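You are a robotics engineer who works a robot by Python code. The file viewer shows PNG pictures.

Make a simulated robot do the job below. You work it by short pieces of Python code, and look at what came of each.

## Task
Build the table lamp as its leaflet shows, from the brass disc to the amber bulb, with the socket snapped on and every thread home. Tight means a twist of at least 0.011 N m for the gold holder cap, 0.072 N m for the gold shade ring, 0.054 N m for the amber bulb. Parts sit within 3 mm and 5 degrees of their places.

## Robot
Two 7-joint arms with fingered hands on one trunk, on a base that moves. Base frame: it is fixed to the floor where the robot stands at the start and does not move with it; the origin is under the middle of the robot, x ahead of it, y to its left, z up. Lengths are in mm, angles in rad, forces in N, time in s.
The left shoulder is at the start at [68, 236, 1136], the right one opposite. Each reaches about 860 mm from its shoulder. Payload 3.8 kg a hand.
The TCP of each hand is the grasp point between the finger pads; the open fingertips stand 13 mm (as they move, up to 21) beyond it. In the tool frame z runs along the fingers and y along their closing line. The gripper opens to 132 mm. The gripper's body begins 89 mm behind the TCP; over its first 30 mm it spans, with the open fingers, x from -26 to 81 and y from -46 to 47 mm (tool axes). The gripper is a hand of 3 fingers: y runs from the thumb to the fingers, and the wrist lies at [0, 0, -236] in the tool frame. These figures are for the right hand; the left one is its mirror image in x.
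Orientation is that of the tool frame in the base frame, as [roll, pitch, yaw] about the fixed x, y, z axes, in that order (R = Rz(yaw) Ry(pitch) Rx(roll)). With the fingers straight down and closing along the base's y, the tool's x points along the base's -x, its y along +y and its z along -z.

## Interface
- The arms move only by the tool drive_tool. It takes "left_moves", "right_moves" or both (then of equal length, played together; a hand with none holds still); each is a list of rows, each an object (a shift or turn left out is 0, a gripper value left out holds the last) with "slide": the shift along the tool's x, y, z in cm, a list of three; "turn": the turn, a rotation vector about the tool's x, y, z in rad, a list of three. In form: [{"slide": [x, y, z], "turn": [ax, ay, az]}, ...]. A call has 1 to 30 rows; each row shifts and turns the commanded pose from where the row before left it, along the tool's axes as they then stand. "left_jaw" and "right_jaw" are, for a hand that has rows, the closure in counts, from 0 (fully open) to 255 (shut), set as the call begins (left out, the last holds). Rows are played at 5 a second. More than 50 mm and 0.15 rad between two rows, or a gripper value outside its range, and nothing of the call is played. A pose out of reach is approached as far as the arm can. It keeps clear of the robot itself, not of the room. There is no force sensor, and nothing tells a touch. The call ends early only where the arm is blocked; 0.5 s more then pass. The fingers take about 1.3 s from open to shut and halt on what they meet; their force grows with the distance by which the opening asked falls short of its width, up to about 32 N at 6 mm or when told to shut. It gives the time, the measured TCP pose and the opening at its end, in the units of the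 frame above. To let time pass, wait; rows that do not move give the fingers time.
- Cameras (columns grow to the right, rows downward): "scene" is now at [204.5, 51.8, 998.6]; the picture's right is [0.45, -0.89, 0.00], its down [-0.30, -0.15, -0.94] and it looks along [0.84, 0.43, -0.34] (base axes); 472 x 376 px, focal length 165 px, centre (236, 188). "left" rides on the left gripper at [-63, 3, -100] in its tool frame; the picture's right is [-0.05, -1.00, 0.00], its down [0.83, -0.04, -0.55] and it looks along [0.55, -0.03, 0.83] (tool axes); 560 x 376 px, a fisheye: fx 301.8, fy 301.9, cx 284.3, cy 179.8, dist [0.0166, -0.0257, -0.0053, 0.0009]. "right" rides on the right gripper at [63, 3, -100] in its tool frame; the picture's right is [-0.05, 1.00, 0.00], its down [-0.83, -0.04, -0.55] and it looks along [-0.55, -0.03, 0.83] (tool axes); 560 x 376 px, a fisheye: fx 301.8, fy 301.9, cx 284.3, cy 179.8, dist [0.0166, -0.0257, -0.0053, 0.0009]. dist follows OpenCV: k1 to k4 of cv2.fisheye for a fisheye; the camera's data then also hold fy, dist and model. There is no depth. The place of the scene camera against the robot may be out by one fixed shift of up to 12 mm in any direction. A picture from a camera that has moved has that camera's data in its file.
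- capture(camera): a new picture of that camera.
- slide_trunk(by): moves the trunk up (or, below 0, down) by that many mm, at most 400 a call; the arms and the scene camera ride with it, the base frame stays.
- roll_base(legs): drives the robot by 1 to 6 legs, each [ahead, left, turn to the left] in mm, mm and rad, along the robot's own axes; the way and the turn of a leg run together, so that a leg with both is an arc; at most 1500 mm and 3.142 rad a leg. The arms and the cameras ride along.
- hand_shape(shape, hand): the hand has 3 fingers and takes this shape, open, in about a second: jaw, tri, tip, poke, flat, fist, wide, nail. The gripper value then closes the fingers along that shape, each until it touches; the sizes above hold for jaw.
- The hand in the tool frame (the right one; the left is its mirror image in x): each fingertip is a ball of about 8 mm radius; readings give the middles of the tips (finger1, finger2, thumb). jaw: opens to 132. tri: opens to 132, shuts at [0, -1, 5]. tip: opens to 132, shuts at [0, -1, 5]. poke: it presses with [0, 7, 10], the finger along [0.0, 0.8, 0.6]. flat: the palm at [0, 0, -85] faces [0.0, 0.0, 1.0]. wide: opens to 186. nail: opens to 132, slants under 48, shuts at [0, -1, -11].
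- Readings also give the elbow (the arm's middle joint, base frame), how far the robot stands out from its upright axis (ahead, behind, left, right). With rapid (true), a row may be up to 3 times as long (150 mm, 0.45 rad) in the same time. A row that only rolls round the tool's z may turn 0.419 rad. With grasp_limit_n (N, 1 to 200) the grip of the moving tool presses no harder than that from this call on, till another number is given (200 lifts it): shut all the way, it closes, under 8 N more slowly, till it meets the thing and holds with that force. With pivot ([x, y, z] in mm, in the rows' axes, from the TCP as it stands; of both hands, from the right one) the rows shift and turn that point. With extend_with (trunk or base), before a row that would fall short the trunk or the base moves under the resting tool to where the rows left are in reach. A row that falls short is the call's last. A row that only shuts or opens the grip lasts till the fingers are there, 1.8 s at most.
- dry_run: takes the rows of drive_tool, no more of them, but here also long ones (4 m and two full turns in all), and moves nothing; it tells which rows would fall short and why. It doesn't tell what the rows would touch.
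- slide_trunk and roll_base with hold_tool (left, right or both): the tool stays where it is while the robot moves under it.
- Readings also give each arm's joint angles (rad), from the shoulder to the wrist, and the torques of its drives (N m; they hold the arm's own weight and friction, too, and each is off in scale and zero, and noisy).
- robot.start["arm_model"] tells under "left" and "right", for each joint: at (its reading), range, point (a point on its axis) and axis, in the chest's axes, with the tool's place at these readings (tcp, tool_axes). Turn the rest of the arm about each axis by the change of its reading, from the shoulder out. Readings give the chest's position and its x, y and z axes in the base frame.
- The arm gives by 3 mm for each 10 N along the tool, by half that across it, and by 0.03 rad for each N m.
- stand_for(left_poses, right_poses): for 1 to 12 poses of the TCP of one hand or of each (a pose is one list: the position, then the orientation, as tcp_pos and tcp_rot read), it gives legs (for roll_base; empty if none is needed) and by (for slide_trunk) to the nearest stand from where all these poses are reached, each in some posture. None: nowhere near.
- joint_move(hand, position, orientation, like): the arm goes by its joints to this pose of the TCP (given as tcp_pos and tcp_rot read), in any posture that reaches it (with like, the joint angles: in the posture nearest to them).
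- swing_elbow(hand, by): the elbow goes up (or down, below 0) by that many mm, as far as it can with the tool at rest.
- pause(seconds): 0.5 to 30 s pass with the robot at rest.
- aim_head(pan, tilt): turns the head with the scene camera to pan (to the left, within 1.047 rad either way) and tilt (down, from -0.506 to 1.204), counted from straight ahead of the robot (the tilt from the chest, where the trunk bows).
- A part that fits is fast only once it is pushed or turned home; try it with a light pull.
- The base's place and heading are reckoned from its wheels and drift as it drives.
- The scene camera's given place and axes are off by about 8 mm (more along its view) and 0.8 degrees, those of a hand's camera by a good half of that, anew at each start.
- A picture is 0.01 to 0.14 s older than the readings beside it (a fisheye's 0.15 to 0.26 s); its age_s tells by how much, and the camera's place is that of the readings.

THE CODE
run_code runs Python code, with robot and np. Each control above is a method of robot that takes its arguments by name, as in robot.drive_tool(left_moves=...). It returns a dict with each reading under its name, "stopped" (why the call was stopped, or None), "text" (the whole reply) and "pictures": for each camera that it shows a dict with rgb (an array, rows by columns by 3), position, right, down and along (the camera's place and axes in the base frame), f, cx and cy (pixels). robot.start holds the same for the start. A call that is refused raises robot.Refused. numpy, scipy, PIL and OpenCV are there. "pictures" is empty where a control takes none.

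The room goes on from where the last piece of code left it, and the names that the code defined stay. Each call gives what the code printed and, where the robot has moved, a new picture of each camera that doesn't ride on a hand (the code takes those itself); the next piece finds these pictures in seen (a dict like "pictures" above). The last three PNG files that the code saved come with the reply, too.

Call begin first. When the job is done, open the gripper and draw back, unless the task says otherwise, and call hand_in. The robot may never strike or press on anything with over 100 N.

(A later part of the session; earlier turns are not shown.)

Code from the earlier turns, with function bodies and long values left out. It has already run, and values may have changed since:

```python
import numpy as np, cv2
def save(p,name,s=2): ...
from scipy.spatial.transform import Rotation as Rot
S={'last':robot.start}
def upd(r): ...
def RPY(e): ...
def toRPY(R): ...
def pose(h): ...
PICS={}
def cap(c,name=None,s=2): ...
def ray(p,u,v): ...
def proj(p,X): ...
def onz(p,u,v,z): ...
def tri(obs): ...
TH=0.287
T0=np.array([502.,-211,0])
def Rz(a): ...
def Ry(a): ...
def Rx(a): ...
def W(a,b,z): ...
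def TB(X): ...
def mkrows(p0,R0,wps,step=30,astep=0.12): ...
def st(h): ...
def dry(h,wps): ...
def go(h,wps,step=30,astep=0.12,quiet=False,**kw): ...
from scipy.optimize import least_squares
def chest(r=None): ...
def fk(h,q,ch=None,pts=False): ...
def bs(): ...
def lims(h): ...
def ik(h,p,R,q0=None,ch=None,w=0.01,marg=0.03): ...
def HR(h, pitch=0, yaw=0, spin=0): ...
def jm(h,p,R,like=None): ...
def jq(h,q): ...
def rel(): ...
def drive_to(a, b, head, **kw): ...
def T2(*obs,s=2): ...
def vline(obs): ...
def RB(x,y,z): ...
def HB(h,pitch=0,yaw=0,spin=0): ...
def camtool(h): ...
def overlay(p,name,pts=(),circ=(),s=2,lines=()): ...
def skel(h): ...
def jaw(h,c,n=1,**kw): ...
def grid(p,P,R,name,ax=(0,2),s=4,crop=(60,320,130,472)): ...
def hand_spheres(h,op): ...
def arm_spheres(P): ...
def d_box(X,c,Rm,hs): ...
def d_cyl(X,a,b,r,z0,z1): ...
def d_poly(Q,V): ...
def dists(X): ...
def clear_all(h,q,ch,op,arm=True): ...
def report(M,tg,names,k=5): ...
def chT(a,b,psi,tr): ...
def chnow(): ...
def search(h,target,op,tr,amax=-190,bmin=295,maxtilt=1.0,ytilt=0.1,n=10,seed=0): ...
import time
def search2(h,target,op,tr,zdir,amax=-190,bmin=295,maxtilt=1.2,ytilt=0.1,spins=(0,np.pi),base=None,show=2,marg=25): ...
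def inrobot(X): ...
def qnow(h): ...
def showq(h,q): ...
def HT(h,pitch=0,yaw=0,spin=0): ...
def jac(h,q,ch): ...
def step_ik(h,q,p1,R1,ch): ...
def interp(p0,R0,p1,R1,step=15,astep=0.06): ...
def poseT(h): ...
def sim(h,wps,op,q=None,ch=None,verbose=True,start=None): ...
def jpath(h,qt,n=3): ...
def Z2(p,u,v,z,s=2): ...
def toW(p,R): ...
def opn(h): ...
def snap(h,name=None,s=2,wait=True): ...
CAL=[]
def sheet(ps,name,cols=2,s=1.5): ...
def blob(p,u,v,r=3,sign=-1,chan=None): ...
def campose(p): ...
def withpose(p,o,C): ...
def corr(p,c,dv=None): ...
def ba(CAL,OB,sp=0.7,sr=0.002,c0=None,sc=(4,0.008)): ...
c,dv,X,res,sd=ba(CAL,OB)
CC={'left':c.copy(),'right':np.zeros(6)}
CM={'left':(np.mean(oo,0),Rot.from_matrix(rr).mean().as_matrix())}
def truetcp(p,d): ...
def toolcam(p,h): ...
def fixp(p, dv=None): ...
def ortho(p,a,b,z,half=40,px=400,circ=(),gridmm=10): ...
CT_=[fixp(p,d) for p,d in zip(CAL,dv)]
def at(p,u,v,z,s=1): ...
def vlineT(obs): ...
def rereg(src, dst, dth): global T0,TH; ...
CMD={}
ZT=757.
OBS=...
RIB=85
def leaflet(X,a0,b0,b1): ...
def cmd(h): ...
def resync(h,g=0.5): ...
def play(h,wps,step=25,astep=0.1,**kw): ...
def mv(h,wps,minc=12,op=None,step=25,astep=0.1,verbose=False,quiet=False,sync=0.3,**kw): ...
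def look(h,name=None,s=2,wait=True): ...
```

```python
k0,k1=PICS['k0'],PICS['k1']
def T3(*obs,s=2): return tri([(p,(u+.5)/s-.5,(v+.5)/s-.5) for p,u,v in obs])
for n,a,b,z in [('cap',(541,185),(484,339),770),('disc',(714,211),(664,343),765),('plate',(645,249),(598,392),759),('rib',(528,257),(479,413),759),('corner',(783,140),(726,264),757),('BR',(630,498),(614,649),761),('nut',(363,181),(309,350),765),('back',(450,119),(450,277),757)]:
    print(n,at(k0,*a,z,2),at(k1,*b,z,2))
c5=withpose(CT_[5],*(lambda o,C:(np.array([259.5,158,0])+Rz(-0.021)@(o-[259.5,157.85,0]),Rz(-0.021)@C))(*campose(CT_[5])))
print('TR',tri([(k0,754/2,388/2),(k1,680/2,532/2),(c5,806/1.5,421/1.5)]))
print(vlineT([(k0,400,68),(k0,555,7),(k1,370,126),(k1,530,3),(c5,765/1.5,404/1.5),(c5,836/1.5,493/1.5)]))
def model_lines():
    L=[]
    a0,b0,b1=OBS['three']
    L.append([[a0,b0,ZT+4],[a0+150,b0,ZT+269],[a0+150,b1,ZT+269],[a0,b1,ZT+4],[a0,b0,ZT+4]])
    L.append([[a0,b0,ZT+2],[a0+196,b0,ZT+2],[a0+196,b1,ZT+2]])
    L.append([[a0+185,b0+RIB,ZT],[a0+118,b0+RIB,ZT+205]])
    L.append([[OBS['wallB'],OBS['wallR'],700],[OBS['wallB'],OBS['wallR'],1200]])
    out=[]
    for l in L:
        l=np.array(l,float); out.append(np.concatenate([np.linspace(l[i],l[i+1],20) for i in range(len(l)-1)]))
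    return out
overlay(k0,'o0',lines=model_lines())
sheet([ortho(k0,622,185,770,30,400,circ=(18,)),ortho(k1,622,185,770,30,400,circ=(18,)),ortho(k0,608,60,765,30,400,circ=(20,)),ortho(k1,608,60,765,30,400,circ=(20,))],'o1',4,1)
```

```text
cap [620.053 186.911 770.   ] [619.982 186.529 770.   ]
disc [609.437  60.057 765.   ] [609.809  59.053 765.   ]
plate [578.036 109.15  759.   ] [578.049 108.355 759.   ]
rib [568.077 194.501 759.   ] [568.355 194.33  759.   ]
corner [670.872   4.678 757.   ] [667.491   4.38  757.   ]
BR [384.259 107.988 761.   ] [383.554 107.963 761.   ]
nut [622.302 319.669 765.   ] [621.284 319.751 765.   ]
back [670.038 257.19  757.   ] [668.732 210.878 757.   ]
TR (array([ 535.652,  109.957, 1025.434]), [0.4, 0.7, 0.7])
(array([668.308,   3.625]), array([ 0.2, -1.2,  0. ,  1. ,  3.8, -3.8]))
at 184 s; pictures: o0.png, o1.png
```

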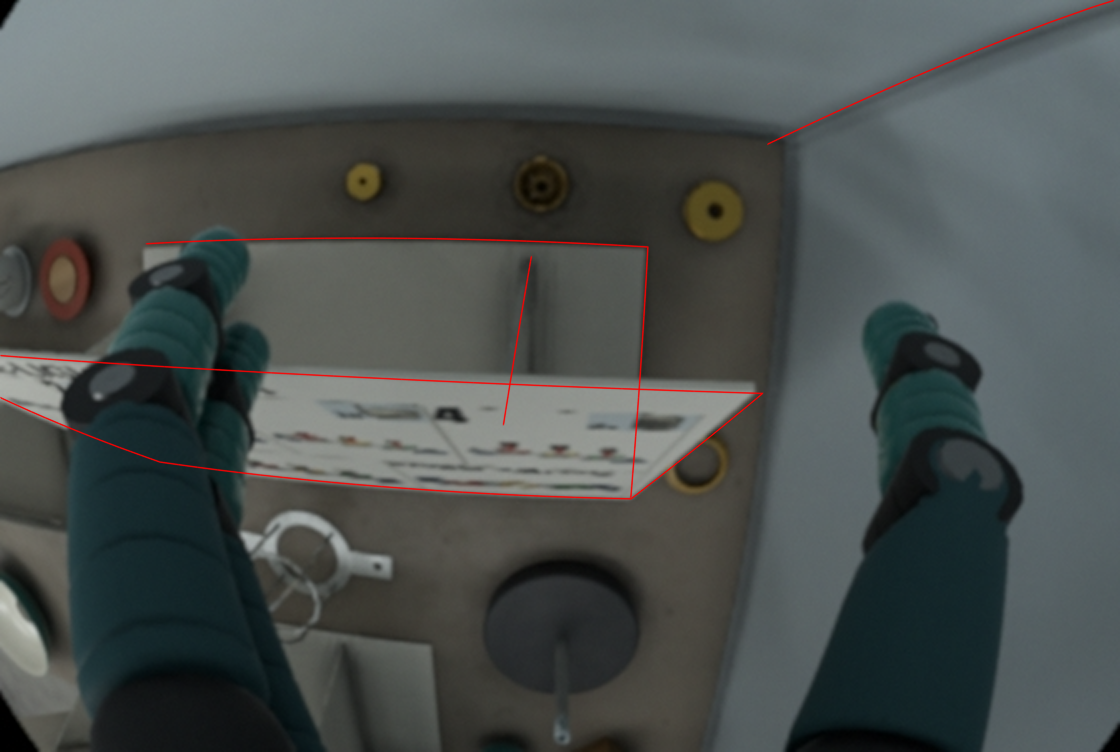

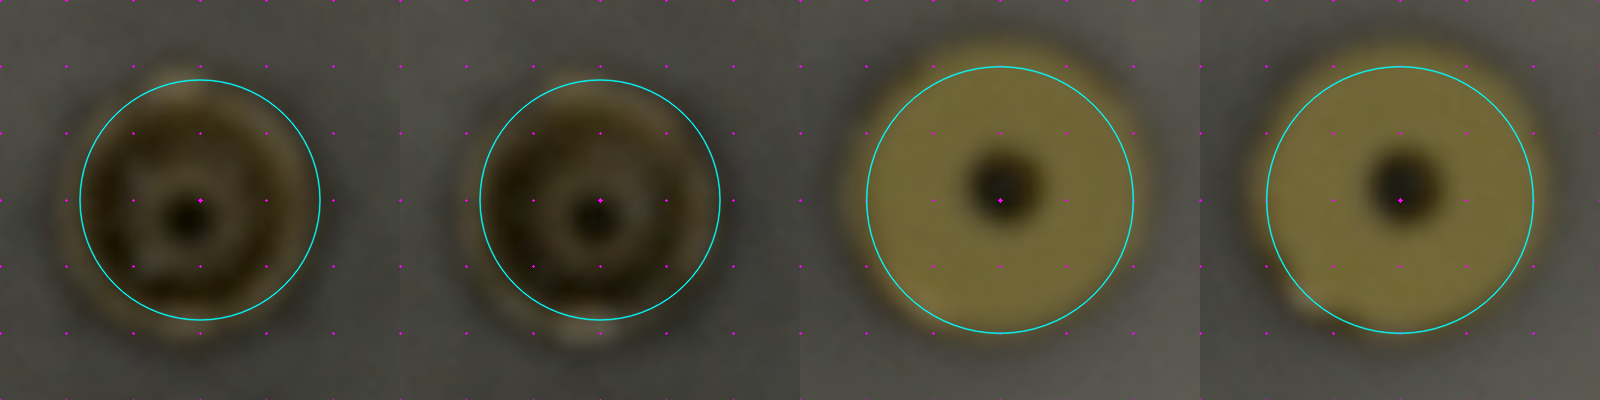

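```python
OBS['wallR']=-1.;OBS['wallB']=675.;OBS['three']=(385,108.5,530)
t=time.time()
for tr in ['mid','top']:
    print('cap side'); rC=search2('left',np.array([620,187,ZT+17]),47,tr,[.35,.57,-.74],amax=-170,ytilt=0.3,spins=(0,3.14,0.7,-0.7))
    print('cap top'); rT=search2('left',np.array([620,187,ZT+15]),47,tr,[0.01,0.0,-1],amax=-170,ytilt=0.1,spins=(0,3.14,0.7,-0.7,2.4,-2.4))
    print('disc'); rD=search2('left',np.array([610,59.5,ZT+13]),53,tr,[.1,0,-1],amax=-170,maxtilt=0.1,ytilt=0.04,spins=(1.0,1.57,2.2,-1.57),show=3)
print('ring'); rR=search2('left',np.array([415.5,58.7,ZT+17]),62,'mid',[.1,0,-1],maxtilt=0.1,ytilt=0.03,spins=(1.57,-1.57),base=(-289,332,-1.369))
print(time.time()-t)
```

```text
cap side
left mid cost 147 err 0.3 q [ 1.15  1.81 -2.47  1.26 -1.2   0.67 -2.89] base [-184.91  295.01   -1.76] z [ 0.41  0.56 -0.72] y [ 0.54 -0.79 -0.3 ] elb [ 343.   88. 1181.] wr [524.  56. 945.] {'fin-table': 9, 'fin-three_rib': 12, 'tip-table': 14, 'fore-three': 14, 'tip-wallB': 19}
left mid cost 276 err 0.4 q [ 0.89  1.75 -2.47  1.06 -0.47  0.65 -0.3 ] base [-192.07  300.21   -1.82] z [ 0.29  0.52 -0.8 ] y [-0.56  0.77  0.3 ] elb [ 327.   66. 1160.] wr [553.  63. 964.] {'fin-three_rib': 6, 'fore-three': 11, 'cam-wallB': 16, 'fin-table': 17, 'upper-wallR': 17}
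cap top
left mid cost 489 err 0.5 q [ 0.96  1.87 -2.03  1.06 -0.15  0.81  1.18] base [-170.   295.    -1.5] z [-0.01 -0.04 -1.  ] y [-0.53 -0.85  0.04] elb [ 392.  241. 1193.] wr [ 623.  198. 1009.] {'fore-three': 2, 'box-wallB': 10, 'fin-wallB': 13, 'body-wallB': 15, 'wrist-wallB': 15}
left mid cost 490 err 0.5 q [ 0.95  1.87 -2.02  1.06 -0.14  0.81  1.18] base [-170.   295.    -1.5] z [-0.01 -0.04 -1.  ] y [-0.53 -0.85  0.04] elb [ 392.  241. 1193.] wr [ 623.  198. 1009.] {'fore-three': 2, 'box-wallB': 10, 'fin-wallB': 13, 'body-wallB': 15, 'wrist-wallB': 15}
disc
left mid cost 131 err 0.2 q [ 0.97  1.78 -2.22  0.89 -0.05  0.82 -0.34] base [-190.32  295.04   -1.71] z [ 0.09  0.04 -1.  ] y [-0.79  0.61 -0.04] elb [ 348.  113. 1170.] wr [ 590.   49. 1005.] {'fin-wallB': 12, 'fin-wallR': 12, 'fore-three': 12, 'wrist-wallR': 13, 'box-wallR': 14}
left mid cost 1927 err 1.0 q [ 1.17  1.71 -2.18  0.82 -0.3   0.86 -1.79] base [-200.72  295.55   -1.58] z [ 0.09  0.01 -1.  ] y [0.61 0.79 0.06] elb [ 351.  151. 1160.] wr [ 589.   56. 1006.] {'cam-wallB': -2, 'cam-wallR': -2, 'fore-three': -1, 'fin-wallR': 3, 'fin-wallB': 14}
left mid cost 2597 err 1.1 q [ 1.12  1.66 -2.    0.76 -0.45  0.94 -1.74] base [-202.32  295.72   -1.53] z [ 0.07  0.02 -1.  ] y [0.63 0.78 0.06] elb [ 354.  166. 1147.] wr [ 593.   55. 1007.] {'fore-three': -7, 'cam-wallR': -3, 'cam-wallB': -3, 'fin-wallR': 4, 'fin-wallB': 12}
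cap side
left top cost 147 err 0.3 q [ 0.87  1.58 -2.47  1.11 -1.03  0.66 -2.9 ] base [-182.96  295.     -1.78] z [ 0.41  0.56 -0.72] y [ 0.54 -0.79 -0.3 ] elb [ 342.   89. 1181.] wr [524.  56. 946.] {'fin-table': 9, 'fin-three_rib': 12, 'fore-three': 14, 'tip-table': 14, 'tip-wallB': 19}
left top cost 274 err 0.4 q [ 0.37  1.47 -2.47  0.76  0.04  0.73 -0.52] base [-210.83  295.     -1.93] z [ 0.29  0.52 -0.8 ] y [-0.56  0.77  0.3 ] elb [ 303.   66. 1129.] wr [552.  63. 964.] {'fin-three_rib': 6, 'fore-three': 10, 'cam-wallB': 16, 'fin-table': 17, 'upper-wallR': 17}
cap top
left top cost 427 err 0.5 q [ 0.3   1.72 -1.68  0.93  0.    0.78  1.13] base [-170.    295.     -1.62] z [-0.01 -0.05 -1.  ] y [-0.53 -0.85  0.05] elb [ 393.  236. 1198.] wr [ 621.  199. 1009.] {'fore-three': 3, 'box-wallB': 11, 'fin-wallB': 14, 'body-wallB': 16, 'wrist-wallB': 17}
left top cost 430 err 0.5 q [ 0.37  1.71 -1.76  0.93  0.01  0.78  1.13] base [-170.    295.     -1.61] z [-0.01 -0.05 -1.  ] y [-0.53 -0.85  0.05] elb [ 393.  236. 1198.] wr [ 621.  199. 1009.] {'fore-three': 3, 'box-wallB': 11, 'fin-wallB': 14, 'body-wallB': 16, 'wrist-wallB': 17}
disc
left top cost 161 err 0.2 q [ 0.59  1.54 -2.22  0.63  0.16  0.89 -0.36] base [-197.17  295.02   -1.77] z [ 0.09  0.05 -0.99] y [-0.79  0.61 -0.04] elb [ 338.  117. 1153.] wr [ 589.   48. 1005.] {'fore-three': 11, 'fin-wallR': 12, 'fin-wallB': 12, 'wrist-wallR': 12, 'box-wallR': 13}
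left top cost 2276 err 1.0 q [ 0.64  1.46 -1.94  0.47 -0.19  0.96 -1.8 ] base [-208.59  295.06   -1.66] z [ 0.1   0.01 -1.  ] y [0.6  0.8  0.07] elb [ 333.  153. 1131.] wr [ 586.   56. 1006.] {'fore-three': -3, 'cam-wallB': -1, 'cam-wallR': -1, 'fin-wallR': 2, 'fin-wallB': 15}
left top cost 8745 err 4.3 q [-0.23  1.61 -0.57  0.95 -1.02  0.86 -2.9 ] base [-170.    295.     -1.72] z [ 0.11  0.03 -0.99] y [ 0.81 -0.59  0.07] elb [ 390.  212. 1174.] wr [ 582.   55. 1007.] {'cam-wallR': -20, 'fore-three': -9, 'fin-wallB': 7, 'fin-wallR': 7, 'wrist-wallR': 19}
ring
left mid cost 2 err 0.0 q [ 1.42  1.71 -1.83  1.32 -1.06  0.82  1.06] base [-289.16  331.68   -1.37] z [ 0.03 -0.08 -1.  ] y [-1.    0.03 -0.03] elb [ 276.  282. 1183.] wr [ 409.   78. 1010.] {'body-three': 19, 'box-wallR': 20, 'cam-three': 22, 'fin-table': 26, 'tip-table': 27}
left mid cost 1483 err 0.4 q [ 1.46  1.72 -1.89  1.34 -1.05  0.78 -1.39] base [-288.06  332.03   -1.37] z [ 0.03 -0.1  -0.99] y [ 0.79  0.61 -0.03] elb [ 276.  283. 1187.] wr [ 408.   81. 1009.] {'cam-wallR': -3, 'fin-three': -3, 'body-three': 10, 'fin-wallR': 16, 'fin-table': 26}
140.5736231803894
at 184 s; pictures: none, as the robot has not moved
```

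```python
def optq(h,q0,ch,op,extra,marg=22,wq=3.0,nfev=40,lm=0.12):
    lo,hi=lims(h); L=lo+lm;H=hi-lm; L[3]=0.4
    def f(q):
        M,tg,nm,p,R,P=clear_all(h,q,ch,op); m=np.maximum(marg-M.min(1),0)
        return np.r_[m**2/marg,wq*(q-q0),extra(p,R)]
    return least_squares(f,np.clip(q0,L+1e-4,H-1e-4),bounds=(L,H),max_nfev=nfev).x
def showc(h,q,ch,op):
    M,tg,nm,p,R,P=clear_all(h,q,ch,op); print(p.round(1),'q',q.round(2),'z',R[:,2].round(2),'y',R[:,1].round(2),'elb',P[3].round(),'wr',P[5].round(),report(M,tg,nm,4))
def graspx(target,maxtilt,ytilt):
    return lambda p,R: np.r_[(p-target)*10,1000*max(0,abs(R[2,1])-ytilt),1000*max(0,np.arccos(np.clip(-R[2,2],-1,1))-maxtilt)]
def retreat(h,qg,ch,op,zs,guide=None,wg=0.02):
    qs=[qg]
    for z in zs:
        p0,R0=fk(h,qs[-1],ch); q,_,_=step_ik(h,qs[-1],np.r_[p0[:2],z],R0,ch); g=p0[:2] if guide is None else np.array(guide)
        q=optq(h,q,ch,op,lambda p,R:np.r_[(p[2]-z)*3,(p[:2]-g)*wg,5*Rot.from_matrix(R0.T@R).as_rotvec()],marg=30); qs.append(q); showc(h,q,ch,op)
    return qs
ch1=chT(-200,305,-1.65,'mid')
qg=optq('left',np.array([0.97,1.78,-2.22,0.89,-0.05,0.82,-0.34]),ch1,53,graspx(np.array([610,59.5,ZT+13]),0.1,0.04)); showc('left',qg,ch1,53)
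qs=retreat('left',qg,ch1,53,[800,850,900,950,1000,1050,1085],guide=(600,120))
sim('left',[fk('left',q,ch1) for q in qs[1:]],53,q=qg,ch=ch1)
```

```text
[609.9  59.6 770.1] q [ 1.04  1.71 -2.18  0.77 -0.18  0.9  -0.24] z [ 0.09  0.05 -0.99] y [-0.8   0.6  -0.04] elb [ 344.  132. 1153.] wr [ 590.   47. 1005.] {'fore-three': 7, 'wrist-wallR': 11, 'fin-wallR': 12, 'fin-wallB': 12}
[588.6  76.5 800.5] q [ 1.31  1.77 -2.45  0.83 -0.19  1.01 -0.26] z [-0.01  0.09 -1.  ] y [-0.8   0.59  0.06] elb [ 342.  137. 1180.] wr [ 591.   55. 1036.] {'fore-three': 17, 'wrist-wallR': 19, 'box-wallR': 24, 'fore-wallR': 26}
[586.  102.1 850. ] q [ 1.57  1.94 -2.45  0.9  -0.53  1.13 -0.11] z [-0.03  0.13 -0.99] y [-0.82  0.56  0.1 ] elb [ 344.  175. 1212.] wr [ 593.   71. 1084.] {'cam-wallB': 28, 'ring-three': 28, 'fin-wallB': 29, 'body-three': 30}
[592.5  69.6 900. ] q [ 1.65  2.05 -2.22  0.9  -0.75  1.22 -0.04] z [-0.    0.03 -1.  ] y [-0.81  0.58  0.02] elb [ 343.  201. 1224.] wr [ 593.   62. 1136.] {'body-three': 21, 'fin-wallB': 24, 'fin-wallR': 24, 'cam-wallB': 24}
[602.6  56.1 949.8] q [ 1.68  2.2  -1.99  0.99 -0.93  1.22  0.04] z [ 0.07 -0.1  -0.99] y [-0.81  0.57 -0.12] elb [ 339.  243. 1236.] wr [ 585.   80. 1184.] {'fin-wallR': 17, 'fin-wallB': 17, 'fin-three': 21, 'cam-wallB': 24}
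[ 606.9   57.4 1000.5] q [ 1.62  2.2  -1.78  0.94 -1.06  1.37  0.05] z [ 0.1  -0.06 -0.99] y [-0.79  0.6  -0.12] elb [ 336.  241. 1245.] wr [ 583.   72. 1235.] {'fin-wallB': 16, 'fin-wallR': 16, 'fin-three': 17, 'cam-wallB': 21}
[ 596.3   66.5 1050. ] q [ 1.53  2.21 -1.57  0.88 -1.11  1.55  0.05] z [ 0.07 -0.04 -1.  ] y [-0.81  0.59 -0.08] elb [ 332.  241. 1256.] wr [ 580.   76. 1286.] {'fin-wallB': 24, 'fin-wallR': 24, 'cam-wallB': 29, 'box-wallR': 30}
[ 596.3   66.5 1085. ] q [ 1.49  2.19 -1.42  0.78 -1.18  1.66  0.02] z [ 0.07 -0.04 -1.  ] y [-0.81  0.59 -0.08] elb [ 332.  231. 1259.] wr [ 580.   76. 1321.] {'fin-wallB': 24, 'fin-wallR': 24, 'cam-wallB': 29, 'box-wallR': 30}
 -> [589.  76. 800.] err 0.0 q [ 1.13  1.8  -2.18  0.84 -0.29  1.02 -0.21] lim 0.38 elb [ 345.  146. 1179.] {'fore-three': 9, 'wrist-wallR': 14, 'box-wallR': 16, 'fin-wallR': 17}
 -> [586. 102. 850.] err 0.0 q [ 1.25  1.94 -2.15  0.91 -0.5   1.12 -0.11] lim 0.42 elb [ 344.  175. 1212.] {'fore-three': 22, 'wrist-wallR': 23, 'cam-wallB': 27, 'fin-wallB': 28}
 -> [592.  70. 900.] err 0.0 q [ 1.33  2.03 -2.01  0.91 -0.64  1.19 -0.07] lim 0.54 elb [ 341.  194. 1229.] {'body-three': 21, 'fin-wallB': 25, 'cam-wallB': 25, 'wrist-wallR': 28}
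 -> [603.  56. 950.] err 0.0 q [ 1.37  2.17 -1.86  1.   -0.74  1.15 -0.02] lim 0.4 elb [ 335.  230. 1252.] {'fin-wallR': 17, 'fin-wallB': 17, 'fin-three': 21, 'cam-wallB': 24}
 -> [ 607.   57. 1001.] err 0.0 q [ 1.33  2.19 -1.67  0.95 -0.88  1.3   0.  ] lim 0.37 elb [ 331.  232. 1261.] {'fin-three': 11, 'fin-wallR': 16, 'fin-wallB': 16, 'cam-wallB': 22}
 -> [ 596.   67. 1050.] err 0.0 q [ 1.3   2.21 -1.51  0.88 -0.95  1.49  0.01] lim 0.35 elb [ 327.  235. 1270.] {'fin-wallR': 18, 'fin-wallB': 18, 'fin-three': 21, 'cam-wallB': 23}
 -> [ 596.   67. 1085.] err 0.0 q [ 1.26  2.2  -1.36  0.78 -1.02  1.6  -0.01] lim 0.37 elb [ 326.  227. 1272.] {'fin-wallR': 24, 'fin-wallB': 24, 'cam-wallB': 29, 'box-wallR': 30}
at 184 s; pictures: none, as the robot has not moved
```

```python
for base in [(-190,305,-1.7),(-185,305,-1.8),(-175,305,-1.9),(-175,325,-1.85)]:
    ch1=chT(*base,'mid'); print(base,'shoulder',fk('left',qg,ch1,True)[2][1].round())
    q=optq('left',np.array([0.97,1.78,-2.22,0.89,-0.05,0.82,-0.34]),ch1,53,graspx(np.array([610,59.5,ZT+13.5]),0.05,0.02),wq=0.5,nfev=80); showc('left',q,ch1,53)
    q=optq('left',np.array([1.15,1.81,-2.47,1.26,-1.2,0.67,-2.8]),ch1,47,graspx(np.array([620,187,ZT+18]),1.2,0.28),wq=0.5,nfev=80); showc('left',q,ch1,47)
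    q=optq('left',np.array([0.89,1.75,-2.47,1.06,-0.47,0.65,-0.3]),ch1,47,graspx(np.array([620,187,ZT+18]),1.2,0.28),wq=0.5,nfev=80); showc('left',q,ch1,47)
```

```text
(-190, 305, -1.7) shoulder [  40.  214. 1132.]
[609.8  59.5 770.5] q [ 1.07  1.7  -2.45  0.77  0.16  0.94 -0.42] z [ 0.04  0.04 -1.  ] y [-0.8   0.6  -0.01] elb [ 346.  109. 1152.] wr [ 601.   51. 1007.] {'fore-three': 9, 'fin-wallB': 9, 'cam-wallB': 11, 'fin-wallR': 13}
[620.1 187.  775.1] q [ 1.24  1.76 -2.45  1.18 -1.19  0.79 -2.88] z [ 0.38  0.57 -0.73] y [ 0.59 -0.76 -0.28] elb [ 344.  112. 1174.] wr [530.  53. 947.] {'fin-three_rib': 10, 'fin-table': 10, 'fore-three': 13, 'tip-table': 16}
[619.4 187.2 776.5] q [-0.84  1.71 -0.4   0.92  0.02  0.83 -0.57] z [ 0.04 -0.04 -1.  ] y [-0.8   0.6  -0.05] elb [ 365.  219. 1182.] wr [ 611.  195. 1013.] {'fore-three': -6, 'cam-wallB': 1, 'fin-wallB': 1, 'fin-three_rib': 9}
(-185, 305, -1.8) shoulder [  35.  191. 1132.]
[609.8  59.5 770.5] q [ 0.83  1.72 -2.45  0.81  0.45  0.94 -0.58] z [ 0.05  0.03 -1.  ] y [-0.8   0.61 -0.02] elb [ 339.   80. 1151.] wr [ 599.   53. 1007.] {'fin-wallB': 10, 'cam-wallB': 11, 'fin-wallR': 13, 'fore-three': 15}
[620.1 187.  775.1] q [ 0.88  1.83 -2.23  1.25 -1.16  0.65 -2.88] z [ 0.42  0.55 -0.72] y [ 0.55 -0.79 -0.28] elb [ 338.   87. 1180.] wr [522.  57. 946.] {'fin-table': 10, 'fin-three_rib': 11, 'fore-three': 13, 'tip-table': 15}
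[620.4 186.9 775.1] q [ 0.93  1.75 -2.45  1.04 -0.49  0.73 -0.21] z [ 0.24  0.53 -0.81] y [-0.64  0.72  0.28] elb [ 336.   77. 1161.] wr [564.  61. 967.] {'fin-three_rib': 4, 'fore-three': 9, 'cam-wallB': 14, 'fin-table': 18}
(-175, 305, -1.9) shoulder [  32.  170. 1132.]
[609.9  59.5 770.5] q [ 0.15  1.76 -1.82  0.88  0.5   0.91 -0.63] z [ 0.05  0.02 -1.  ] y [-0.79  0.61 -0.02] elb [ 341.   69. 1157.] wr [ 599.   54. 1007.] {'fin-wallB': 10, 'cam-wallB': 11, 'fin-wallR': 13, 'box-wallR': 16}
[619.6 186.6 775.1] q [-0.28  1.79 -1.14  1.16 -0.9   0.72 -2.13] z [ 0.32  0.58 -0.74] y [ 0.95 -0.16  0.28] elb [ 343.   78. 1172.] wr [543.  49. 951.] {'fin-three_rib': 2, 'fin-wallB': 5, 'wrist-wallR': 13, 'tip-three_rib': 14}
[620.3 186.9 775.1] q [ 0.18  1.8  -1.76  1.14 -0.46  0.64 -0.26] z [ 0.27  0.52 -0.81] y [-0.6   0.75  0.28] elb [ 338.   64. 1170.] wr [558.  64. 967.] {'fin-three_rib': 5, 'fore-three': 9, 'upper-wallR': 15, 'cam-wallB': 15}
(-175, 325, -1.85) shoulder [  39.  201. 1132.]
[609.8  59.5 770.5] q [ 0.78  1.73 -2.45  0.84  0.52  0.94 -0.59] z [ 0.05  0.03 -1.  ] y [-0.8   0.61 -0.02] elb [ 339.   79. 1152.] wr [ 599.   53. 1007.] {'fin-wallB': 10, 'cam-wallB': 11, 'fin-wallR': 13, 'fore-three': 15}
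[620.1 187.  775.1] q [ 0.72  1.84 -2.09  1.27 -1.12  0.65 -2.88] z [ 0.41  0.55 -0.73] y [ 0.55 -0.78 -0.28] elb [ 339.   88. 1181.] wr [522.  57. 947.] {'fin-table': 10, 'fin-three_rib': 11, 'fore-three': 13, 'tip-table': 15}
[620.4 186.9 775.1] q [ 0.88  1.76 -2.45  1.06 -0.44  0.72 -0.23] z [ 0.25  0.53 -0.81] y [-0.63  0.72  0.28] elb [ 336.   75. 1162.] wr [562.  61. 967.] {'fin-three_rib': 4, 'fore-three': 9, 'cam-wallB': 15, 'fin-table': 18}
at 184 s; pictures: none, as the robot has not moved
```

```python
def baseT():
    x,y,h=S['last']['robot x, y, heading']; p=TB([x,y,0]); return np.array([p[0],p[1],h-TH])
def simbase(h,q,b0,b1,op,tr='mid',n=12):
    p,R=fk(h,q,chT(*b0,tr)); lo,hi=lims(h)
    for t in np.linspace(0,1,n+1)[1:]:
        ch=chT(*(np.array(b0)*(1-t)+np.array(b1)*t),tr); q,e1,e2=step_ik(h,q,p,R,ch)
    print('err',round(e1,1),'lim',np.minimum(q-lo,hi-q).min().round(2),end=' '); showc(h,q,ch,op); return q
def Ryz(y,z):
    z=np.array(z,float); z/=np.linalg.norm(z); y=np.array(y,float); y=y-z*(y@z); y/=np.linalg.norm(y); return np.stack([np.cross(y,z),y,z],1)
S1=(-185,315,-1.82); ch1=chT(*S1,'mid')
qg=optq('left',np.array([0.83,1.72,-2.45,0.81,0.45,0.94,-0.58]),ch1,53,graspx(np.array([610,59.5,ZT+13.5]),0.05,0.02),wq=0.5,nfev=80,lm=0.25); showc('left',qg,ch1,53)
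RD=fk('left',qg,ch1)[1]
up=[([606,63,790],RD),([603,66,830],RD)]
ok,w,q=sim('left',up,53,q=qg,ch=ch1)
ok,w,q=sim('left',[([603,66,950],RD),([603,66,1075],RD)],40,q=q,ch=ch1)
Rh=Ryz([-0.8,0.6,0],[0.1,0,-1])
ok,w,q=sim('left',[([590,110,1075],Rh)],40)
q=simbase('left',q,baseT(),(-230,325,-1.6),40)
q=simbase('left',q,(-230,325,-1.6),S1,40)
```

```text
[609.8  59.5 770.5] q [ 0.71  1.72 -2.32  0.78  0.44  0.95 -0.56] z [ 0.05  0.03 -1.  ] y [-0.8   0.6  -0.02] elb [ 337.   86. 1147.] wr [ 599.   53. 1007.] {'fin-wallB': 10, 'cam-wallB': 11, 'fin-wallR': 13, 'fore-three': 13}
 -> [606.  63. 790.] err 0.0 q [ 0.79  1.8  -2.33  0.86  0.34  0.93 -0.54] lim 0.24 elb [ 336.   90. 1171.] {'fin-wallB': 12, 'cam-wallB': 13, 'fin-wallR': 15, 'fore-three': 15}
 -> [603.  66. 830.] err 0.0 q [ 0.9   1.93 -2.3   0.94  0.14  0.93 -0.47] lim 0.27 elb [ 334.  106. 1209.] {'fin-wallB': 15, 'cam-wallB': 16, 'fin-wallR': 17, 'box-wallR': 20}
 -> [603.  66. 950.] err 0.0 q [ 0.91  2.19 -2.01  0.95 -0.23  1.15 -0.3 ] lim 0.38 elb [ 320.  149. 1273.] {'cam-wallB': 18, 'fin-wallB': 19, 'fin-three': 20, 'fin-wallR': 21}
 -> [ 603.   66. 1075.] err 0.0 q [ 0.83  2.26 -1.8   0.69 -0.32  1.5  -0.3 ] lim 0.3 elb [ 309.  154. 1295.] {'fin-three': 12, 'cam-wallB': 18, 'fin-wallB': 19, 'fin-wallR': 21}
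 -> [ 590.  110. 1075.] err 45.6 q [ 1.89  1.58 -1.58  0.24 -1.44  1.7  -0.21] lim 0.2 elb [ 250.  222. 1227.] {'tip-three': 23, 'fin-three': 32, 'fin-wallB': 76, 'cam-wallB': 80}
err 0.0 lim 0.28 [ 553.6  123.3 1064.8] q [ 1.88  2.29 -1.57  1.09 -1.44  1.69  0.16] z [ 0.11 -0.   -0.99] y [-0.79  0.6  -0.09] elb [ 307.  316. 1236.] wr [ 528.  124. 1300.] {'tip-three': 24, 'fin-three': 32, 'fin-wallB': 72, 'cam-wallB': 76}
err 40.9 lim 0.03 [ 585.1  100.4 1077.4] q [ 2.03  2.54 -1.5   1.04 -1.68  1.86  0.07] z [ 0.1   0.   -0.99] y [-0.8   0.6  -0.08] elb [ 335.  266. 1207.] wr [ 561.  100. 1313.] {'tip-three': 39, 'fin-wallB': 40, 'cam-wallB': 43, 'fin-three': 45}
at 184 s; pictures: none, as the robot has not moved
```

```python
ok,w,qH=sim('left',up+[([603,66,1075],RD),([590,110,1100],Ryz([-0.8,0.6,0],[0.15,0.03,-1]))],30,q=qg,ch=ch1,verbose=False); showc('left',qH,ch1,30)
def simj(h,q0,q1,ch,op,n=12):
    best=(1e9,)
    for t in np.linspace(0,1,n+1):
        q=q0*(1-t)+q1*t; M,tg,nm,p,R,P=clear_all(h,q,ch,op)
        if M.min()<best[0]: best=(M.min(),p.round(),report(M,tg,nm,3))
    print('joint way',best,'end',p.round()); return best[0]
mv('left',[([570,170,1110],HT('left',0.55,0,0))])
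simj('left',qnow('left'),qH,chT(-340,430,-1.37,'mid'),132)
for b in [(-340,430,-1.6),(-340,430,-1.82),(-250,360,-1.82)]: showc('left',qH,chT(*b,'mid'),30)
```

```text
[ 590.  110. 1100.] q [ 0.78  2.51 -1.78  1.04 -0.37  1.29 -0.29] z [ 0.15  0.03 -0.99] y [-0.79  0.61 -0.1 ] elb [ 271.  196. 1350.] wr [ 555.  103. 1334.] {'fin-wallB': 40, 'cam-wallB': 44, 'tip-wallB': 58, 'body-wallB': 59}
left at [ 569.6  170.6 1109.9] err [-0.4  0.6 -0.1] [ 6. -0.  4.] w 131.6 q [ 1.33  2.12 -1.09  1.21 -1.61  1.36 -0.64] dq 0.02 {'tip-three': 69, 'fin-three': 75} 
joint way (np.float64(3.6370757146213464), array([ 484.,  444., 1042.]), {'tip-three': 4, 'fin-three': 12, 'tip-tab': 69}) end [ 447.  583. 1100.]
[ 461.1  399.1 1100. ] q [ 0.78  2.51 -1.78  1.04 -0.37  1.29 -0.29] z [ 0.14  0.06 -0.99] y [-0.9   0.42 -0.1 ] elb [ 131.  414. 1350.] wr [ 428.  385. 1334.] {'tip-three': 81, 'fin-three': 86, 'tip-three_rib': 138, 'fin-three_rib': 148}
[ 435.  225. 1100.] q [ 0.78  2.51 -1.78  1.04 -0.37  1.29 -0.29] z [ 0.15  0.03 -0.99] y [-0.79  0.61 -0.1 ] elb [ 116.  311. 1350.] wr [ 400.  218. 1334.] {'tip-three': 100, 'fin-three': 105, 'tip-three_rib': 137, 'fin-three_rib': 145}
[ 525.  155. 1100.] q [ 0.78  2.51 -1.78  1.04 -0.37  1.29 -0.29] z [ 0.15  0.03 -0.99] y [-0.79  0.61 -0.1 ] elb [ 206.  241. 1350.] wr [ 490.  148. 1334.] {'tip-three': 63, 'fin-three': 73, 'fin-wallB': 105, 'cam-wallB': 109}
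at 185 s; pictures: scene
```

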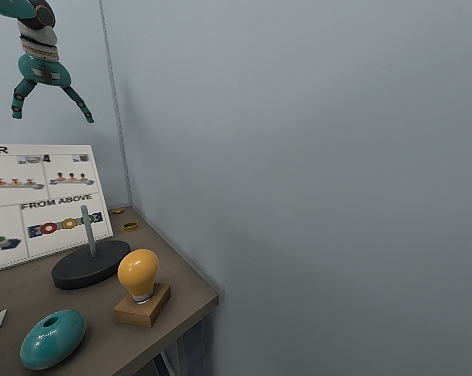

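```python
jaw('left',200)
drive_to(-400,430,-1.37); CMD.clear()
def jsafe(h,qt,zmin=None,n=4,minc=25,op=None):
    ch=chnow(); q0=qnow(h); qs=[q0]; op=opn(h) if op is None else op
    for t in np.linspace(0,1,n+1)[1:]:
        q=q0*(1-t)+qt*t; p,R=fk(h,q,ch)
        if zmin and p[2]<zmin and t<1: q,_,_=step_ik(h,q,np.r_[p[:2],zmin],R,ch)
        qs.append(q)
    w=min(simj(h,qs[i],qs[i+1],ch,op,6) for i in range(n))
    if w<minc: raise RuntimeError('unsafe joint way')
    for q in qs[1:]: jq(h,q)
    CMD.pop(h,None)
jsafe('left',qH,1100,3)
```

```text
base tab [-403.331  427.049] head -1.374 chest [-399.622  410.338 1134.6  ] bow 0.331 out [390.0, 280.0, 842.0, 643.0] trunk [-431.0, 51.0] stop None
joint way (np.float64(95.17659166812615), array([ 454.,  313., 1100.]), {'tip-three': 95, 'fin-three': 103, 'tip-three_rib': 163}) end [ 435.  389. 1100.]
joint way (np.float64(93.15636024502537), array([ 405.,  498., 1100.]), {'tip-tab': 93, 'fin-tab': 100, 'tip-three': 124}) end [ 405.  498. 1100.]
joint way (np.float64(65.87054776480312), array([ 387.,  569., 1097.]), {'tip-tab': 66, 'fin-tab': 74, 'tip-three': 140}) end [ 383.  584. 1100.]
left tcp [ 802.5  287.5 1099.4] tab [ 434.224  389.578 1099.4  ] rpy [ 3.123  0.299 -2.436] w 28.0 q [ 1.203  2.236 -1.185  1.047 -1.295  1.511 -0.567] elb [ 116.  507. 1283.] stop None t 190.5
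left tcp [ 742.2  380.5 1099.8] tab [ 404.954  496.482 1099.8  ] rpy [ 3.134  0.173 -1.958] w 28.0 q [ 0.934  2.389 -1.443  0.97  -0.799  1.461 -0.45 ] elb [  85.  516. 1318.] stop None t 191.9
left tcp [ 694.4  455.5 1098.6] tab [ 382.14   582.443 1098.6  ] rpy [-3.04   0.12  -1.453] w 28.0 q [ 0.771  2.508 -1.775  1.051 -0.374  1.283 -0.278] elb [  56.  519. 1352.] stop None t 193.1
at 193 s; pictures: scene
```

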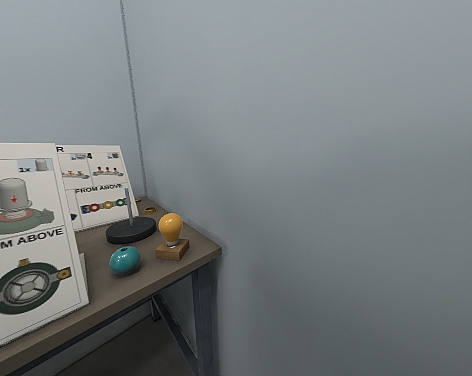

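```python
drive_to(-403,427,-1.82)
drive_to(-240,345,-1.82)
jaw('left',0)
st('left'); k2=look('left','k2'); overlay(k2,'k2',lines=model_lines(),pts=[[259.5,158,899.7],[415.5,58.7,770],[610,59.5,765]])
```

```text
base tab [-405.129  428.985] head -1.81 chest [-409.178  410.649 1133.7  ] bow 0.331 out [280.0, 280.0, 859.0, 643.0] trunk [-431.0, 51.0] stop None
base tab [-232.086  344.868] head -1.825 chest [-244.061  325.696 1133.5  ] bow 0.331 out [280.0, 280.0, 859.0, 643.0] trunk [-431.0, 51.0] stop None
left tcp [ 976.3   75.8 1098.5] tab [ 535.667  135.152 1098.5  ] rpy [-3.04   0.123 -1.911] w 131.2 q [ 0.771  2.508 -1.775  1.054 -0.377  1.281 -0.279] elb [ 216.  223. 1353.] stop None t 199.0
at 200 s; pictures: scene, k2.png
```

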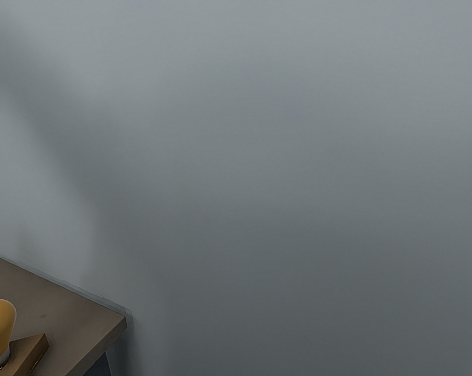

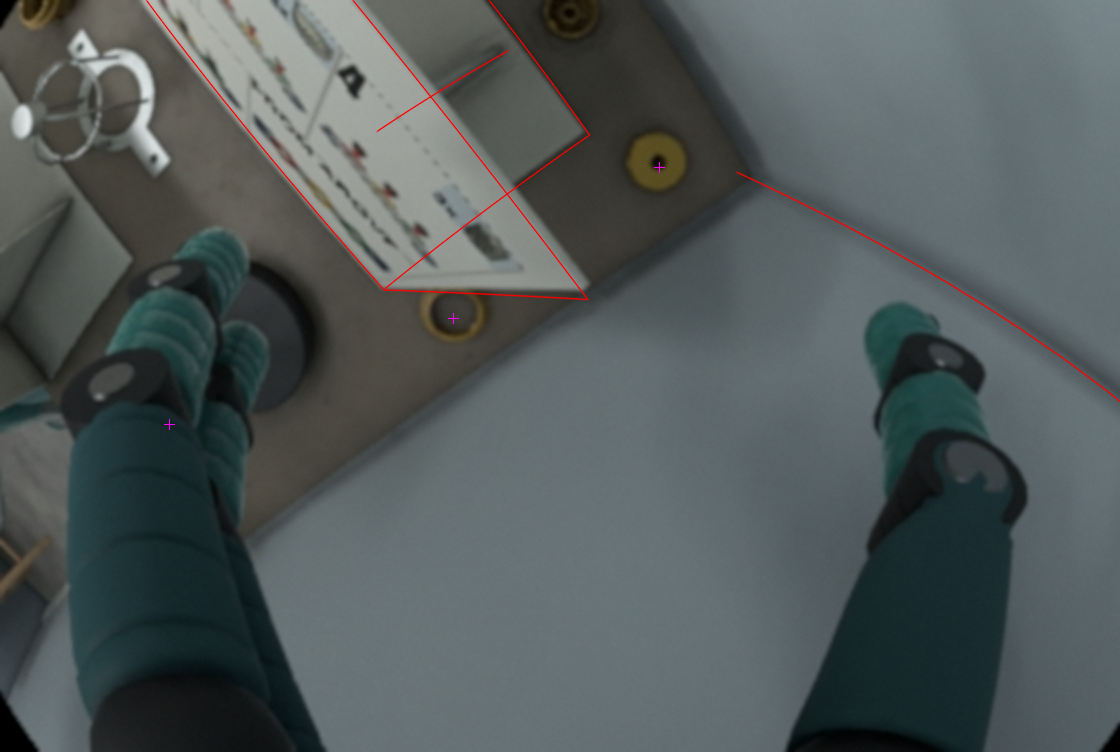

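```python
jaw('left',150)
t0=S['last']['time_s']; r=drive_to(-188,318,-1.82); print(r['time_s']-t0); CMD.clear()
st('left'); k3=look('left','k3'); overlay(k3,'k3',lines=model_lines(),pts=[[259.5,158,899.7],[415.5,58.7,770],[610,59.5,765]])
```

```text
base tab [-195.821  320.319] head -1.825 chest [-201.217  298.739 1133.9  ] bow 0.331 out [280.0, 280.0, 865.0, 642.0] trunk [-431.0, 51.0] stop None
1.5
left tcp [1024.7   65.  1098.4] tab [ 578.516  110.188 1098.4  ] rpy [-3.042  0.123 -1.911] w 53.1 q [ 0.771  2.51  -1.775  1.054 -0.377  1.281 -0.279] elb [ 260.  199. 1349.] stop None t 203.3
at 204 s; pictures: scene, k3.png
```

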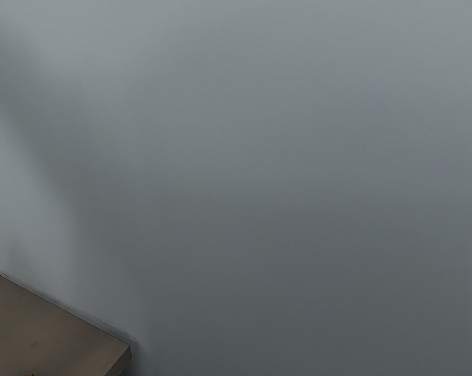

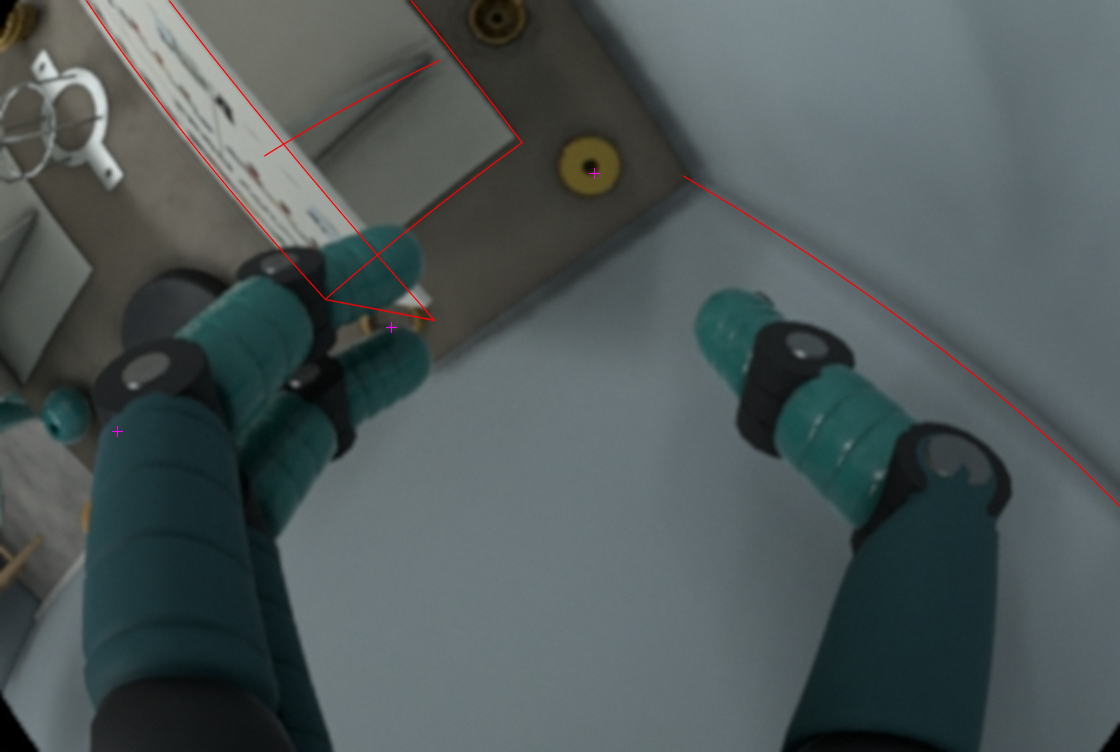

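```python
LM=dict(rod=(259.5,158,899.7),cage=(307.4,317.7,758.8),teal=(84.6,209.7,804.9),yplate=(226.7,274.7,758.5),BR=(385.5,108,761.9),green=(417,155.5,818.2),yellow=(416.7,192.8,818.5),red=(416.5,230,818.5),disc=(609.7,59.5,765),cap=(620,186.7,770),plate=(578,108.7,759),TR=(535.7,110,1025.4),ring=(415.5,58.7,770),nut=(621.8,319.7,765))
def register(obs,s=2,apply=True,wth=300):
    # obs: list of (picture, name, u, v)
    c=np.array([400,150,0.])
    def tr(X,x): return c+Rz(x[2])@(np.array(X,float)-c)+[x[0],x[1],0]
    def f(x): return np.r_[np.ravel([proj(p,tr(LM[n],x))[0]-[(u+.5)/s-.5,(v+.5)/s-.5] for p,n,u,v in obs]),x[2]*20]
    x=least_squares(f,[0,0,0],loss='soft_l1').x; print('shift',x,'res px',f(x).round(1))
    if apply:
        rereg(tr(c,x)[:2],c[:2],x[2])
        for p in {id(o[0]):o[0] for o in obs}.values():
            o,C=campose(p); p.update(withpose(p,c+Rz(-x[2])@(o-[x[0],x[1],0]-c),Rz(-x[2])@C))
register([(k3,'disc',590,166),(k3,'cap',497,17),(k3,'plate',516,140),(k3,'cage',111,174),(k3,'teal',52,428),(k3,'TR',431,302),(k3,'yplate',92,270)])
bs(); ch1=chnow()
qg=optq('left',qg,ch1,53,graspx(np.array([609.7,59.5,ZT+13.5]),0.05,0.02),wq=2,nfev=80,lm=0.2); showc('left',qg,ch1,53)
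RD=fk('left',qg,ch1)[1]
ok,w,q=sim('left',[([604,67,1075],RD),([604,67,850],RD)],20)
ok,w,q=sim('left',[([606,63,800],RD),([609.7,59.5,ZT+13.5],RD)],53,q=q)
```

```text
shift [1.213 2.989 0.009] res px [ 0.9  0.4  0.6  0.5  0.1 -0.9 -0.6 -1.   1.4  0.6 -1.4  0.1  0.8 -0.3  0.2]
base tab [-195.416  322.296] head -1.834 chest [-201.22   301.047 1133.9  ] bow 0.331 out [280.0, 280.0, 865.0, 643.0] trunk [-431.0, 51.0] stop None
[609.5  59.5 770.5] q [ 0.61  1.64 -2.37  0.64  0.58  1.05 -0.56] z [ 0.04  0.03 -1.  ] y [-0.8   0.6  -0.02] elb [ 325.   90. 1122.] wr [ 599.   53. 1007.] {'fin-wallB': 10, 'fore-three': 11, 'cam-wallB': 11, 'fin-wallR': 13}
 -> [ 604.   67. 1075.] err 0.0 q [ 0.93  2.16 -1.96  0.47 -0.27  1.6  -0.35] lim 0.41 elb [ 310.  142. 1264.] {'cam-wallB': 17, 'box-wallR': 23, 'fin-wallB': 24, 'wrist-wallR': 24}
 -> [604.  67. 850.] err 0.0 q [ 1.    1.9  -2.49  0.83  0.24  1.04 -0.5 ] lim 0.07 elb [ 321.  103. 1201.] {'cam-wallB': 17, 'box-wallR': 23, 'fin-wallB': 24, 'wrist-wallR': 24}
 -> [606.  63. 800.] err 0.0 q [ 0.81  1.73 -2.52  0.75  0.53  1.04 -0.58] lim 0.05 elb [ 322.   85. 1154.] {'fin-wallB': 14, 'cam-wallB': 15, 'fin-wallR': 16, 'box-wallR': 19}
 -> [610.  60. 770.] err 0.0 q [ 0.66  1.62 -2.49  0.63  0.66  1.07 -0.58] lim 0.08 elb [ 324.   85. 1118.] {'fin-wallB': 10, 'cam-wallB': 11, 'fore-three': 12, 'fin-wallR': 13}
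at 204 s; pictures: none, as the robot has not moved
```

```python
def cnt(w): return int(round(np.interp(-w,[-132,-79,-54,-48.5,-38.5,-28,-15,0],[0,100,150,160,180,200,226,255])))
jaw('left',cnt(20))
mv('left',[([602,69,1075],RD)],step=20)
mv('left',[([602,69,980],RD)],step=15)
mv('left',[([602,69,860],RD)],step=15)
jaw('left',cnt(54))
k4=look('left','k4'); overlay(k4,'k4',lines=model_lines(),pts=[LM['disc']])
print(S['last']['left_grip_width'],S['last']['left_fingertips'],S['last']['left_joint torques'])
```

```text
left at [ 602.2   69.3 1074.4] err [ 0.2  0.3 -0.6] [ 1.  5. -0.] w 20.1 q [ 0.9   2.19 -1.92  0.54 -0.28  1.57 -0.34] dq 0.02 {'cam-wallB': 20, 'box-wallR': 26} 
left at [600.5  68.3 980.9] err [-1.5 -0.7  0.9] [-0.  3. -0.] w 20.1 q [ 0.94  2.18 -2.05  0.82 -0.22  1.27 -0.32] dq 0.02 {'fin-three': 15, 'cam-wallB': 20} 
left at [603.7  67.5 860.6] err [ 1.7 -1.5  0.6] [-0.  3. -0.] w 20.1 q [ 0.95  1.94 -2.39  0.85  0.17  1.04 -0.48] dq 0.05 {'cam-wallB': 18, 'box-wallR': 25} 
53.9 [[-11.9, 34.8, 4.6], [11.8, 34.5, 5.3], [-0.6, -35.6, 3.9]] [-0.84, 14.17, -1.5, -4.85, -0.05, -0.02, 0.02]
at 212 s; pictures: scene, k4.png
```

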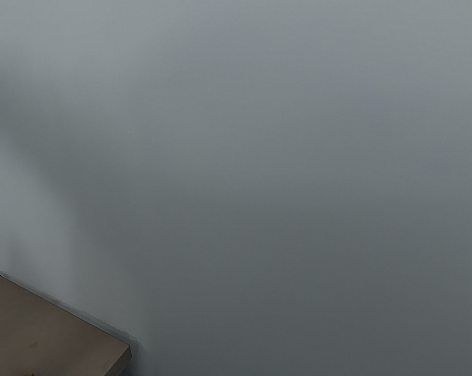

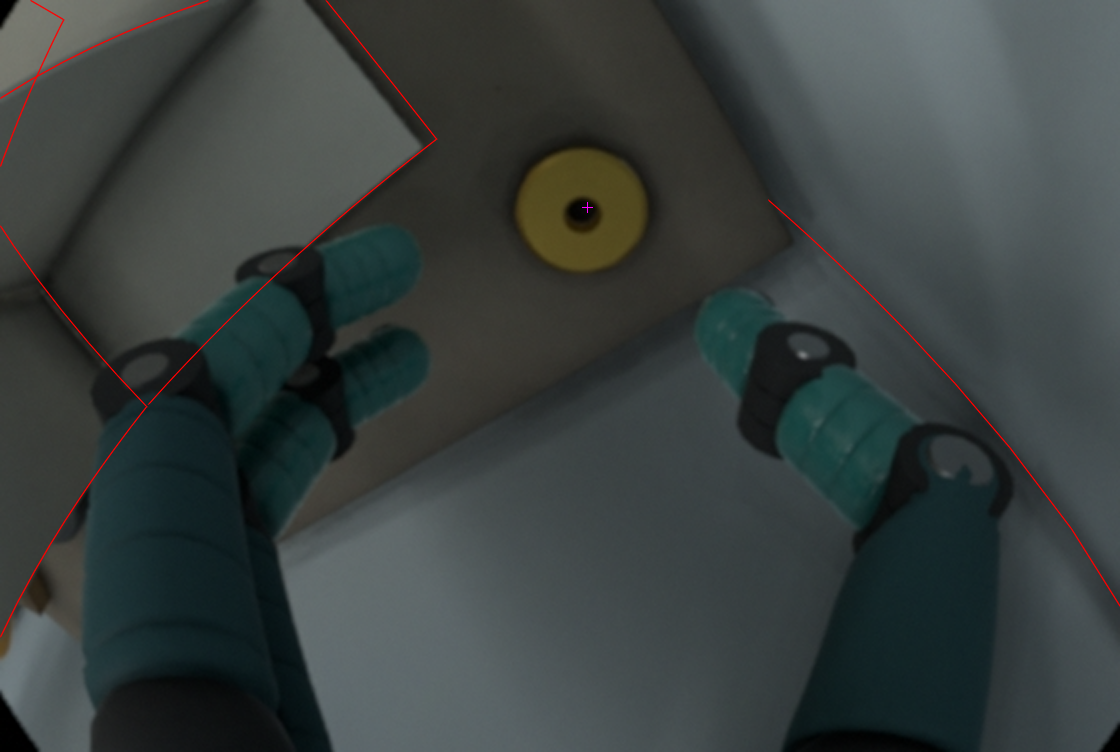

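```python
mv('left',[([605,62,800],RD)],step=10,minc=10)
k5=look('left','k5')
def edges(p,c,r0,r1,n=72,chan=(1,0.3,-1.3),sign=-1,ang=None,R=None):
    # strongest radial edge round the point c (plane through c, level unless R), between radii r0 and r1; gives pixels
    from scipy.ndimage import map_coordinates, gaussian_filter1d
    g=p['rgb'].astype(np.float32)@np.array(chan,np.float32); out=[]; rs=np.arange(r0,r1,0.05); R=np.eye(3) if R is None else R
    for t in (np.linspace(0,2*np.pi,n,endpoint=False) if ang is None else np.linspace(*ang,n)):
        uv=proj(p,np.array(c)+rs[:,None]*(R@[np.cos(t),np.sin(t),0]))
        if uv.min()<1 or uv[:,0].max()>g.shape[1]-2 or uv[:,1].max()>g.shape[0]-2: continue
        v=map_coordinates(g,[uv[:,1],uv[:,0]],order=3); d=gaussian_filter1d(v,5,order=1); d=np.abs(d) if sign==0 else sign*d; k=d.argmax()
        if 3<k<len(rs)-4: out.append([*uv[k],d[k],t])
    return np.array(out)
def fitcirc(views,x0,fixz=None,fixr=None):
    # views: list of (picture, pixels); level circle a,b,z,r
    rays=[(np.array(p['position']),np.array([ray(p,u,v) for u,v in e[:,:2]])) for p,e in views]
    def f(x):
        z=x[2] if fixz is None else fixz; r=x[3] if fixr is None else fixr
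        return np.concatenate([np.linalg.norm((o+d*((z-o[2])/d[:,2])[:,None])[:,:2]-x[:2],axis=1)-r for o,d in rays]+[1e-3*(x[2:]-x0[2:])])
    s=least_squares(f,np.array(x0,float),loss='cauchy',f_scale=0.25); x=s.x.copy()
    if fixz is not None: x[2]=fixz
    if fixr is not None: x[3]=fixr
    return x,np.median(np.abs(f(s.x))).round(2)
vs=[(p,edges(p,[608,59,765],19,27)) for p in (k4,k5)]
for z in (763,765,767,769): print([fitcirc([v],[608,59,z,22],fixz=z) for v in vs])
print(fitcirc(vs,[608,59,765,22]))
sheet([ortho(p,608,59,765,30,500,circ=(22,6)) for p in (k4,k5)],'o1',2,1)
```

```text
left at [606.   62.7 800. ] err [1.  0.7 0. ] [-0.  3. -0.] w 53.9 q [ 0.6   1.78 -2.18  0.77  0.37  1.   -0.52] dq 0.27 {'fin-wallB': 14, 'cam-wallB': 16} 
[(array([606.958,  58.899, 763.   ,  22.603]), np.float64(0.17)), (array([606.952,  58.173, 763.   ,  22.83 ]), np.float64(0.12))]
[(array([607.227,  59.44 , 765.   ,  22.379]), np.float64(0.17)), (array([607.378,  58.89 , 765.   ,  22.502]), np.float64(0.12))]
[(array([607.495,  59.98 , 767.   ,  22.155]), np.float64(0.17)), (array([607.804,  59.607, 767.   ,  22.173]), np.float64(0.12))]
[(array([607.764,  60.521, 769.   ,  21.93 ]), np.float64(0.17)), (array([608.231,  60.323, 769.   ,  21.845]), np.float64(0.11))]
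(array([607.781,  59.895, 767.449,  22.099]), np.float64(0.18))
at 214 s; pictures: scene, k5.png, o1.png
```

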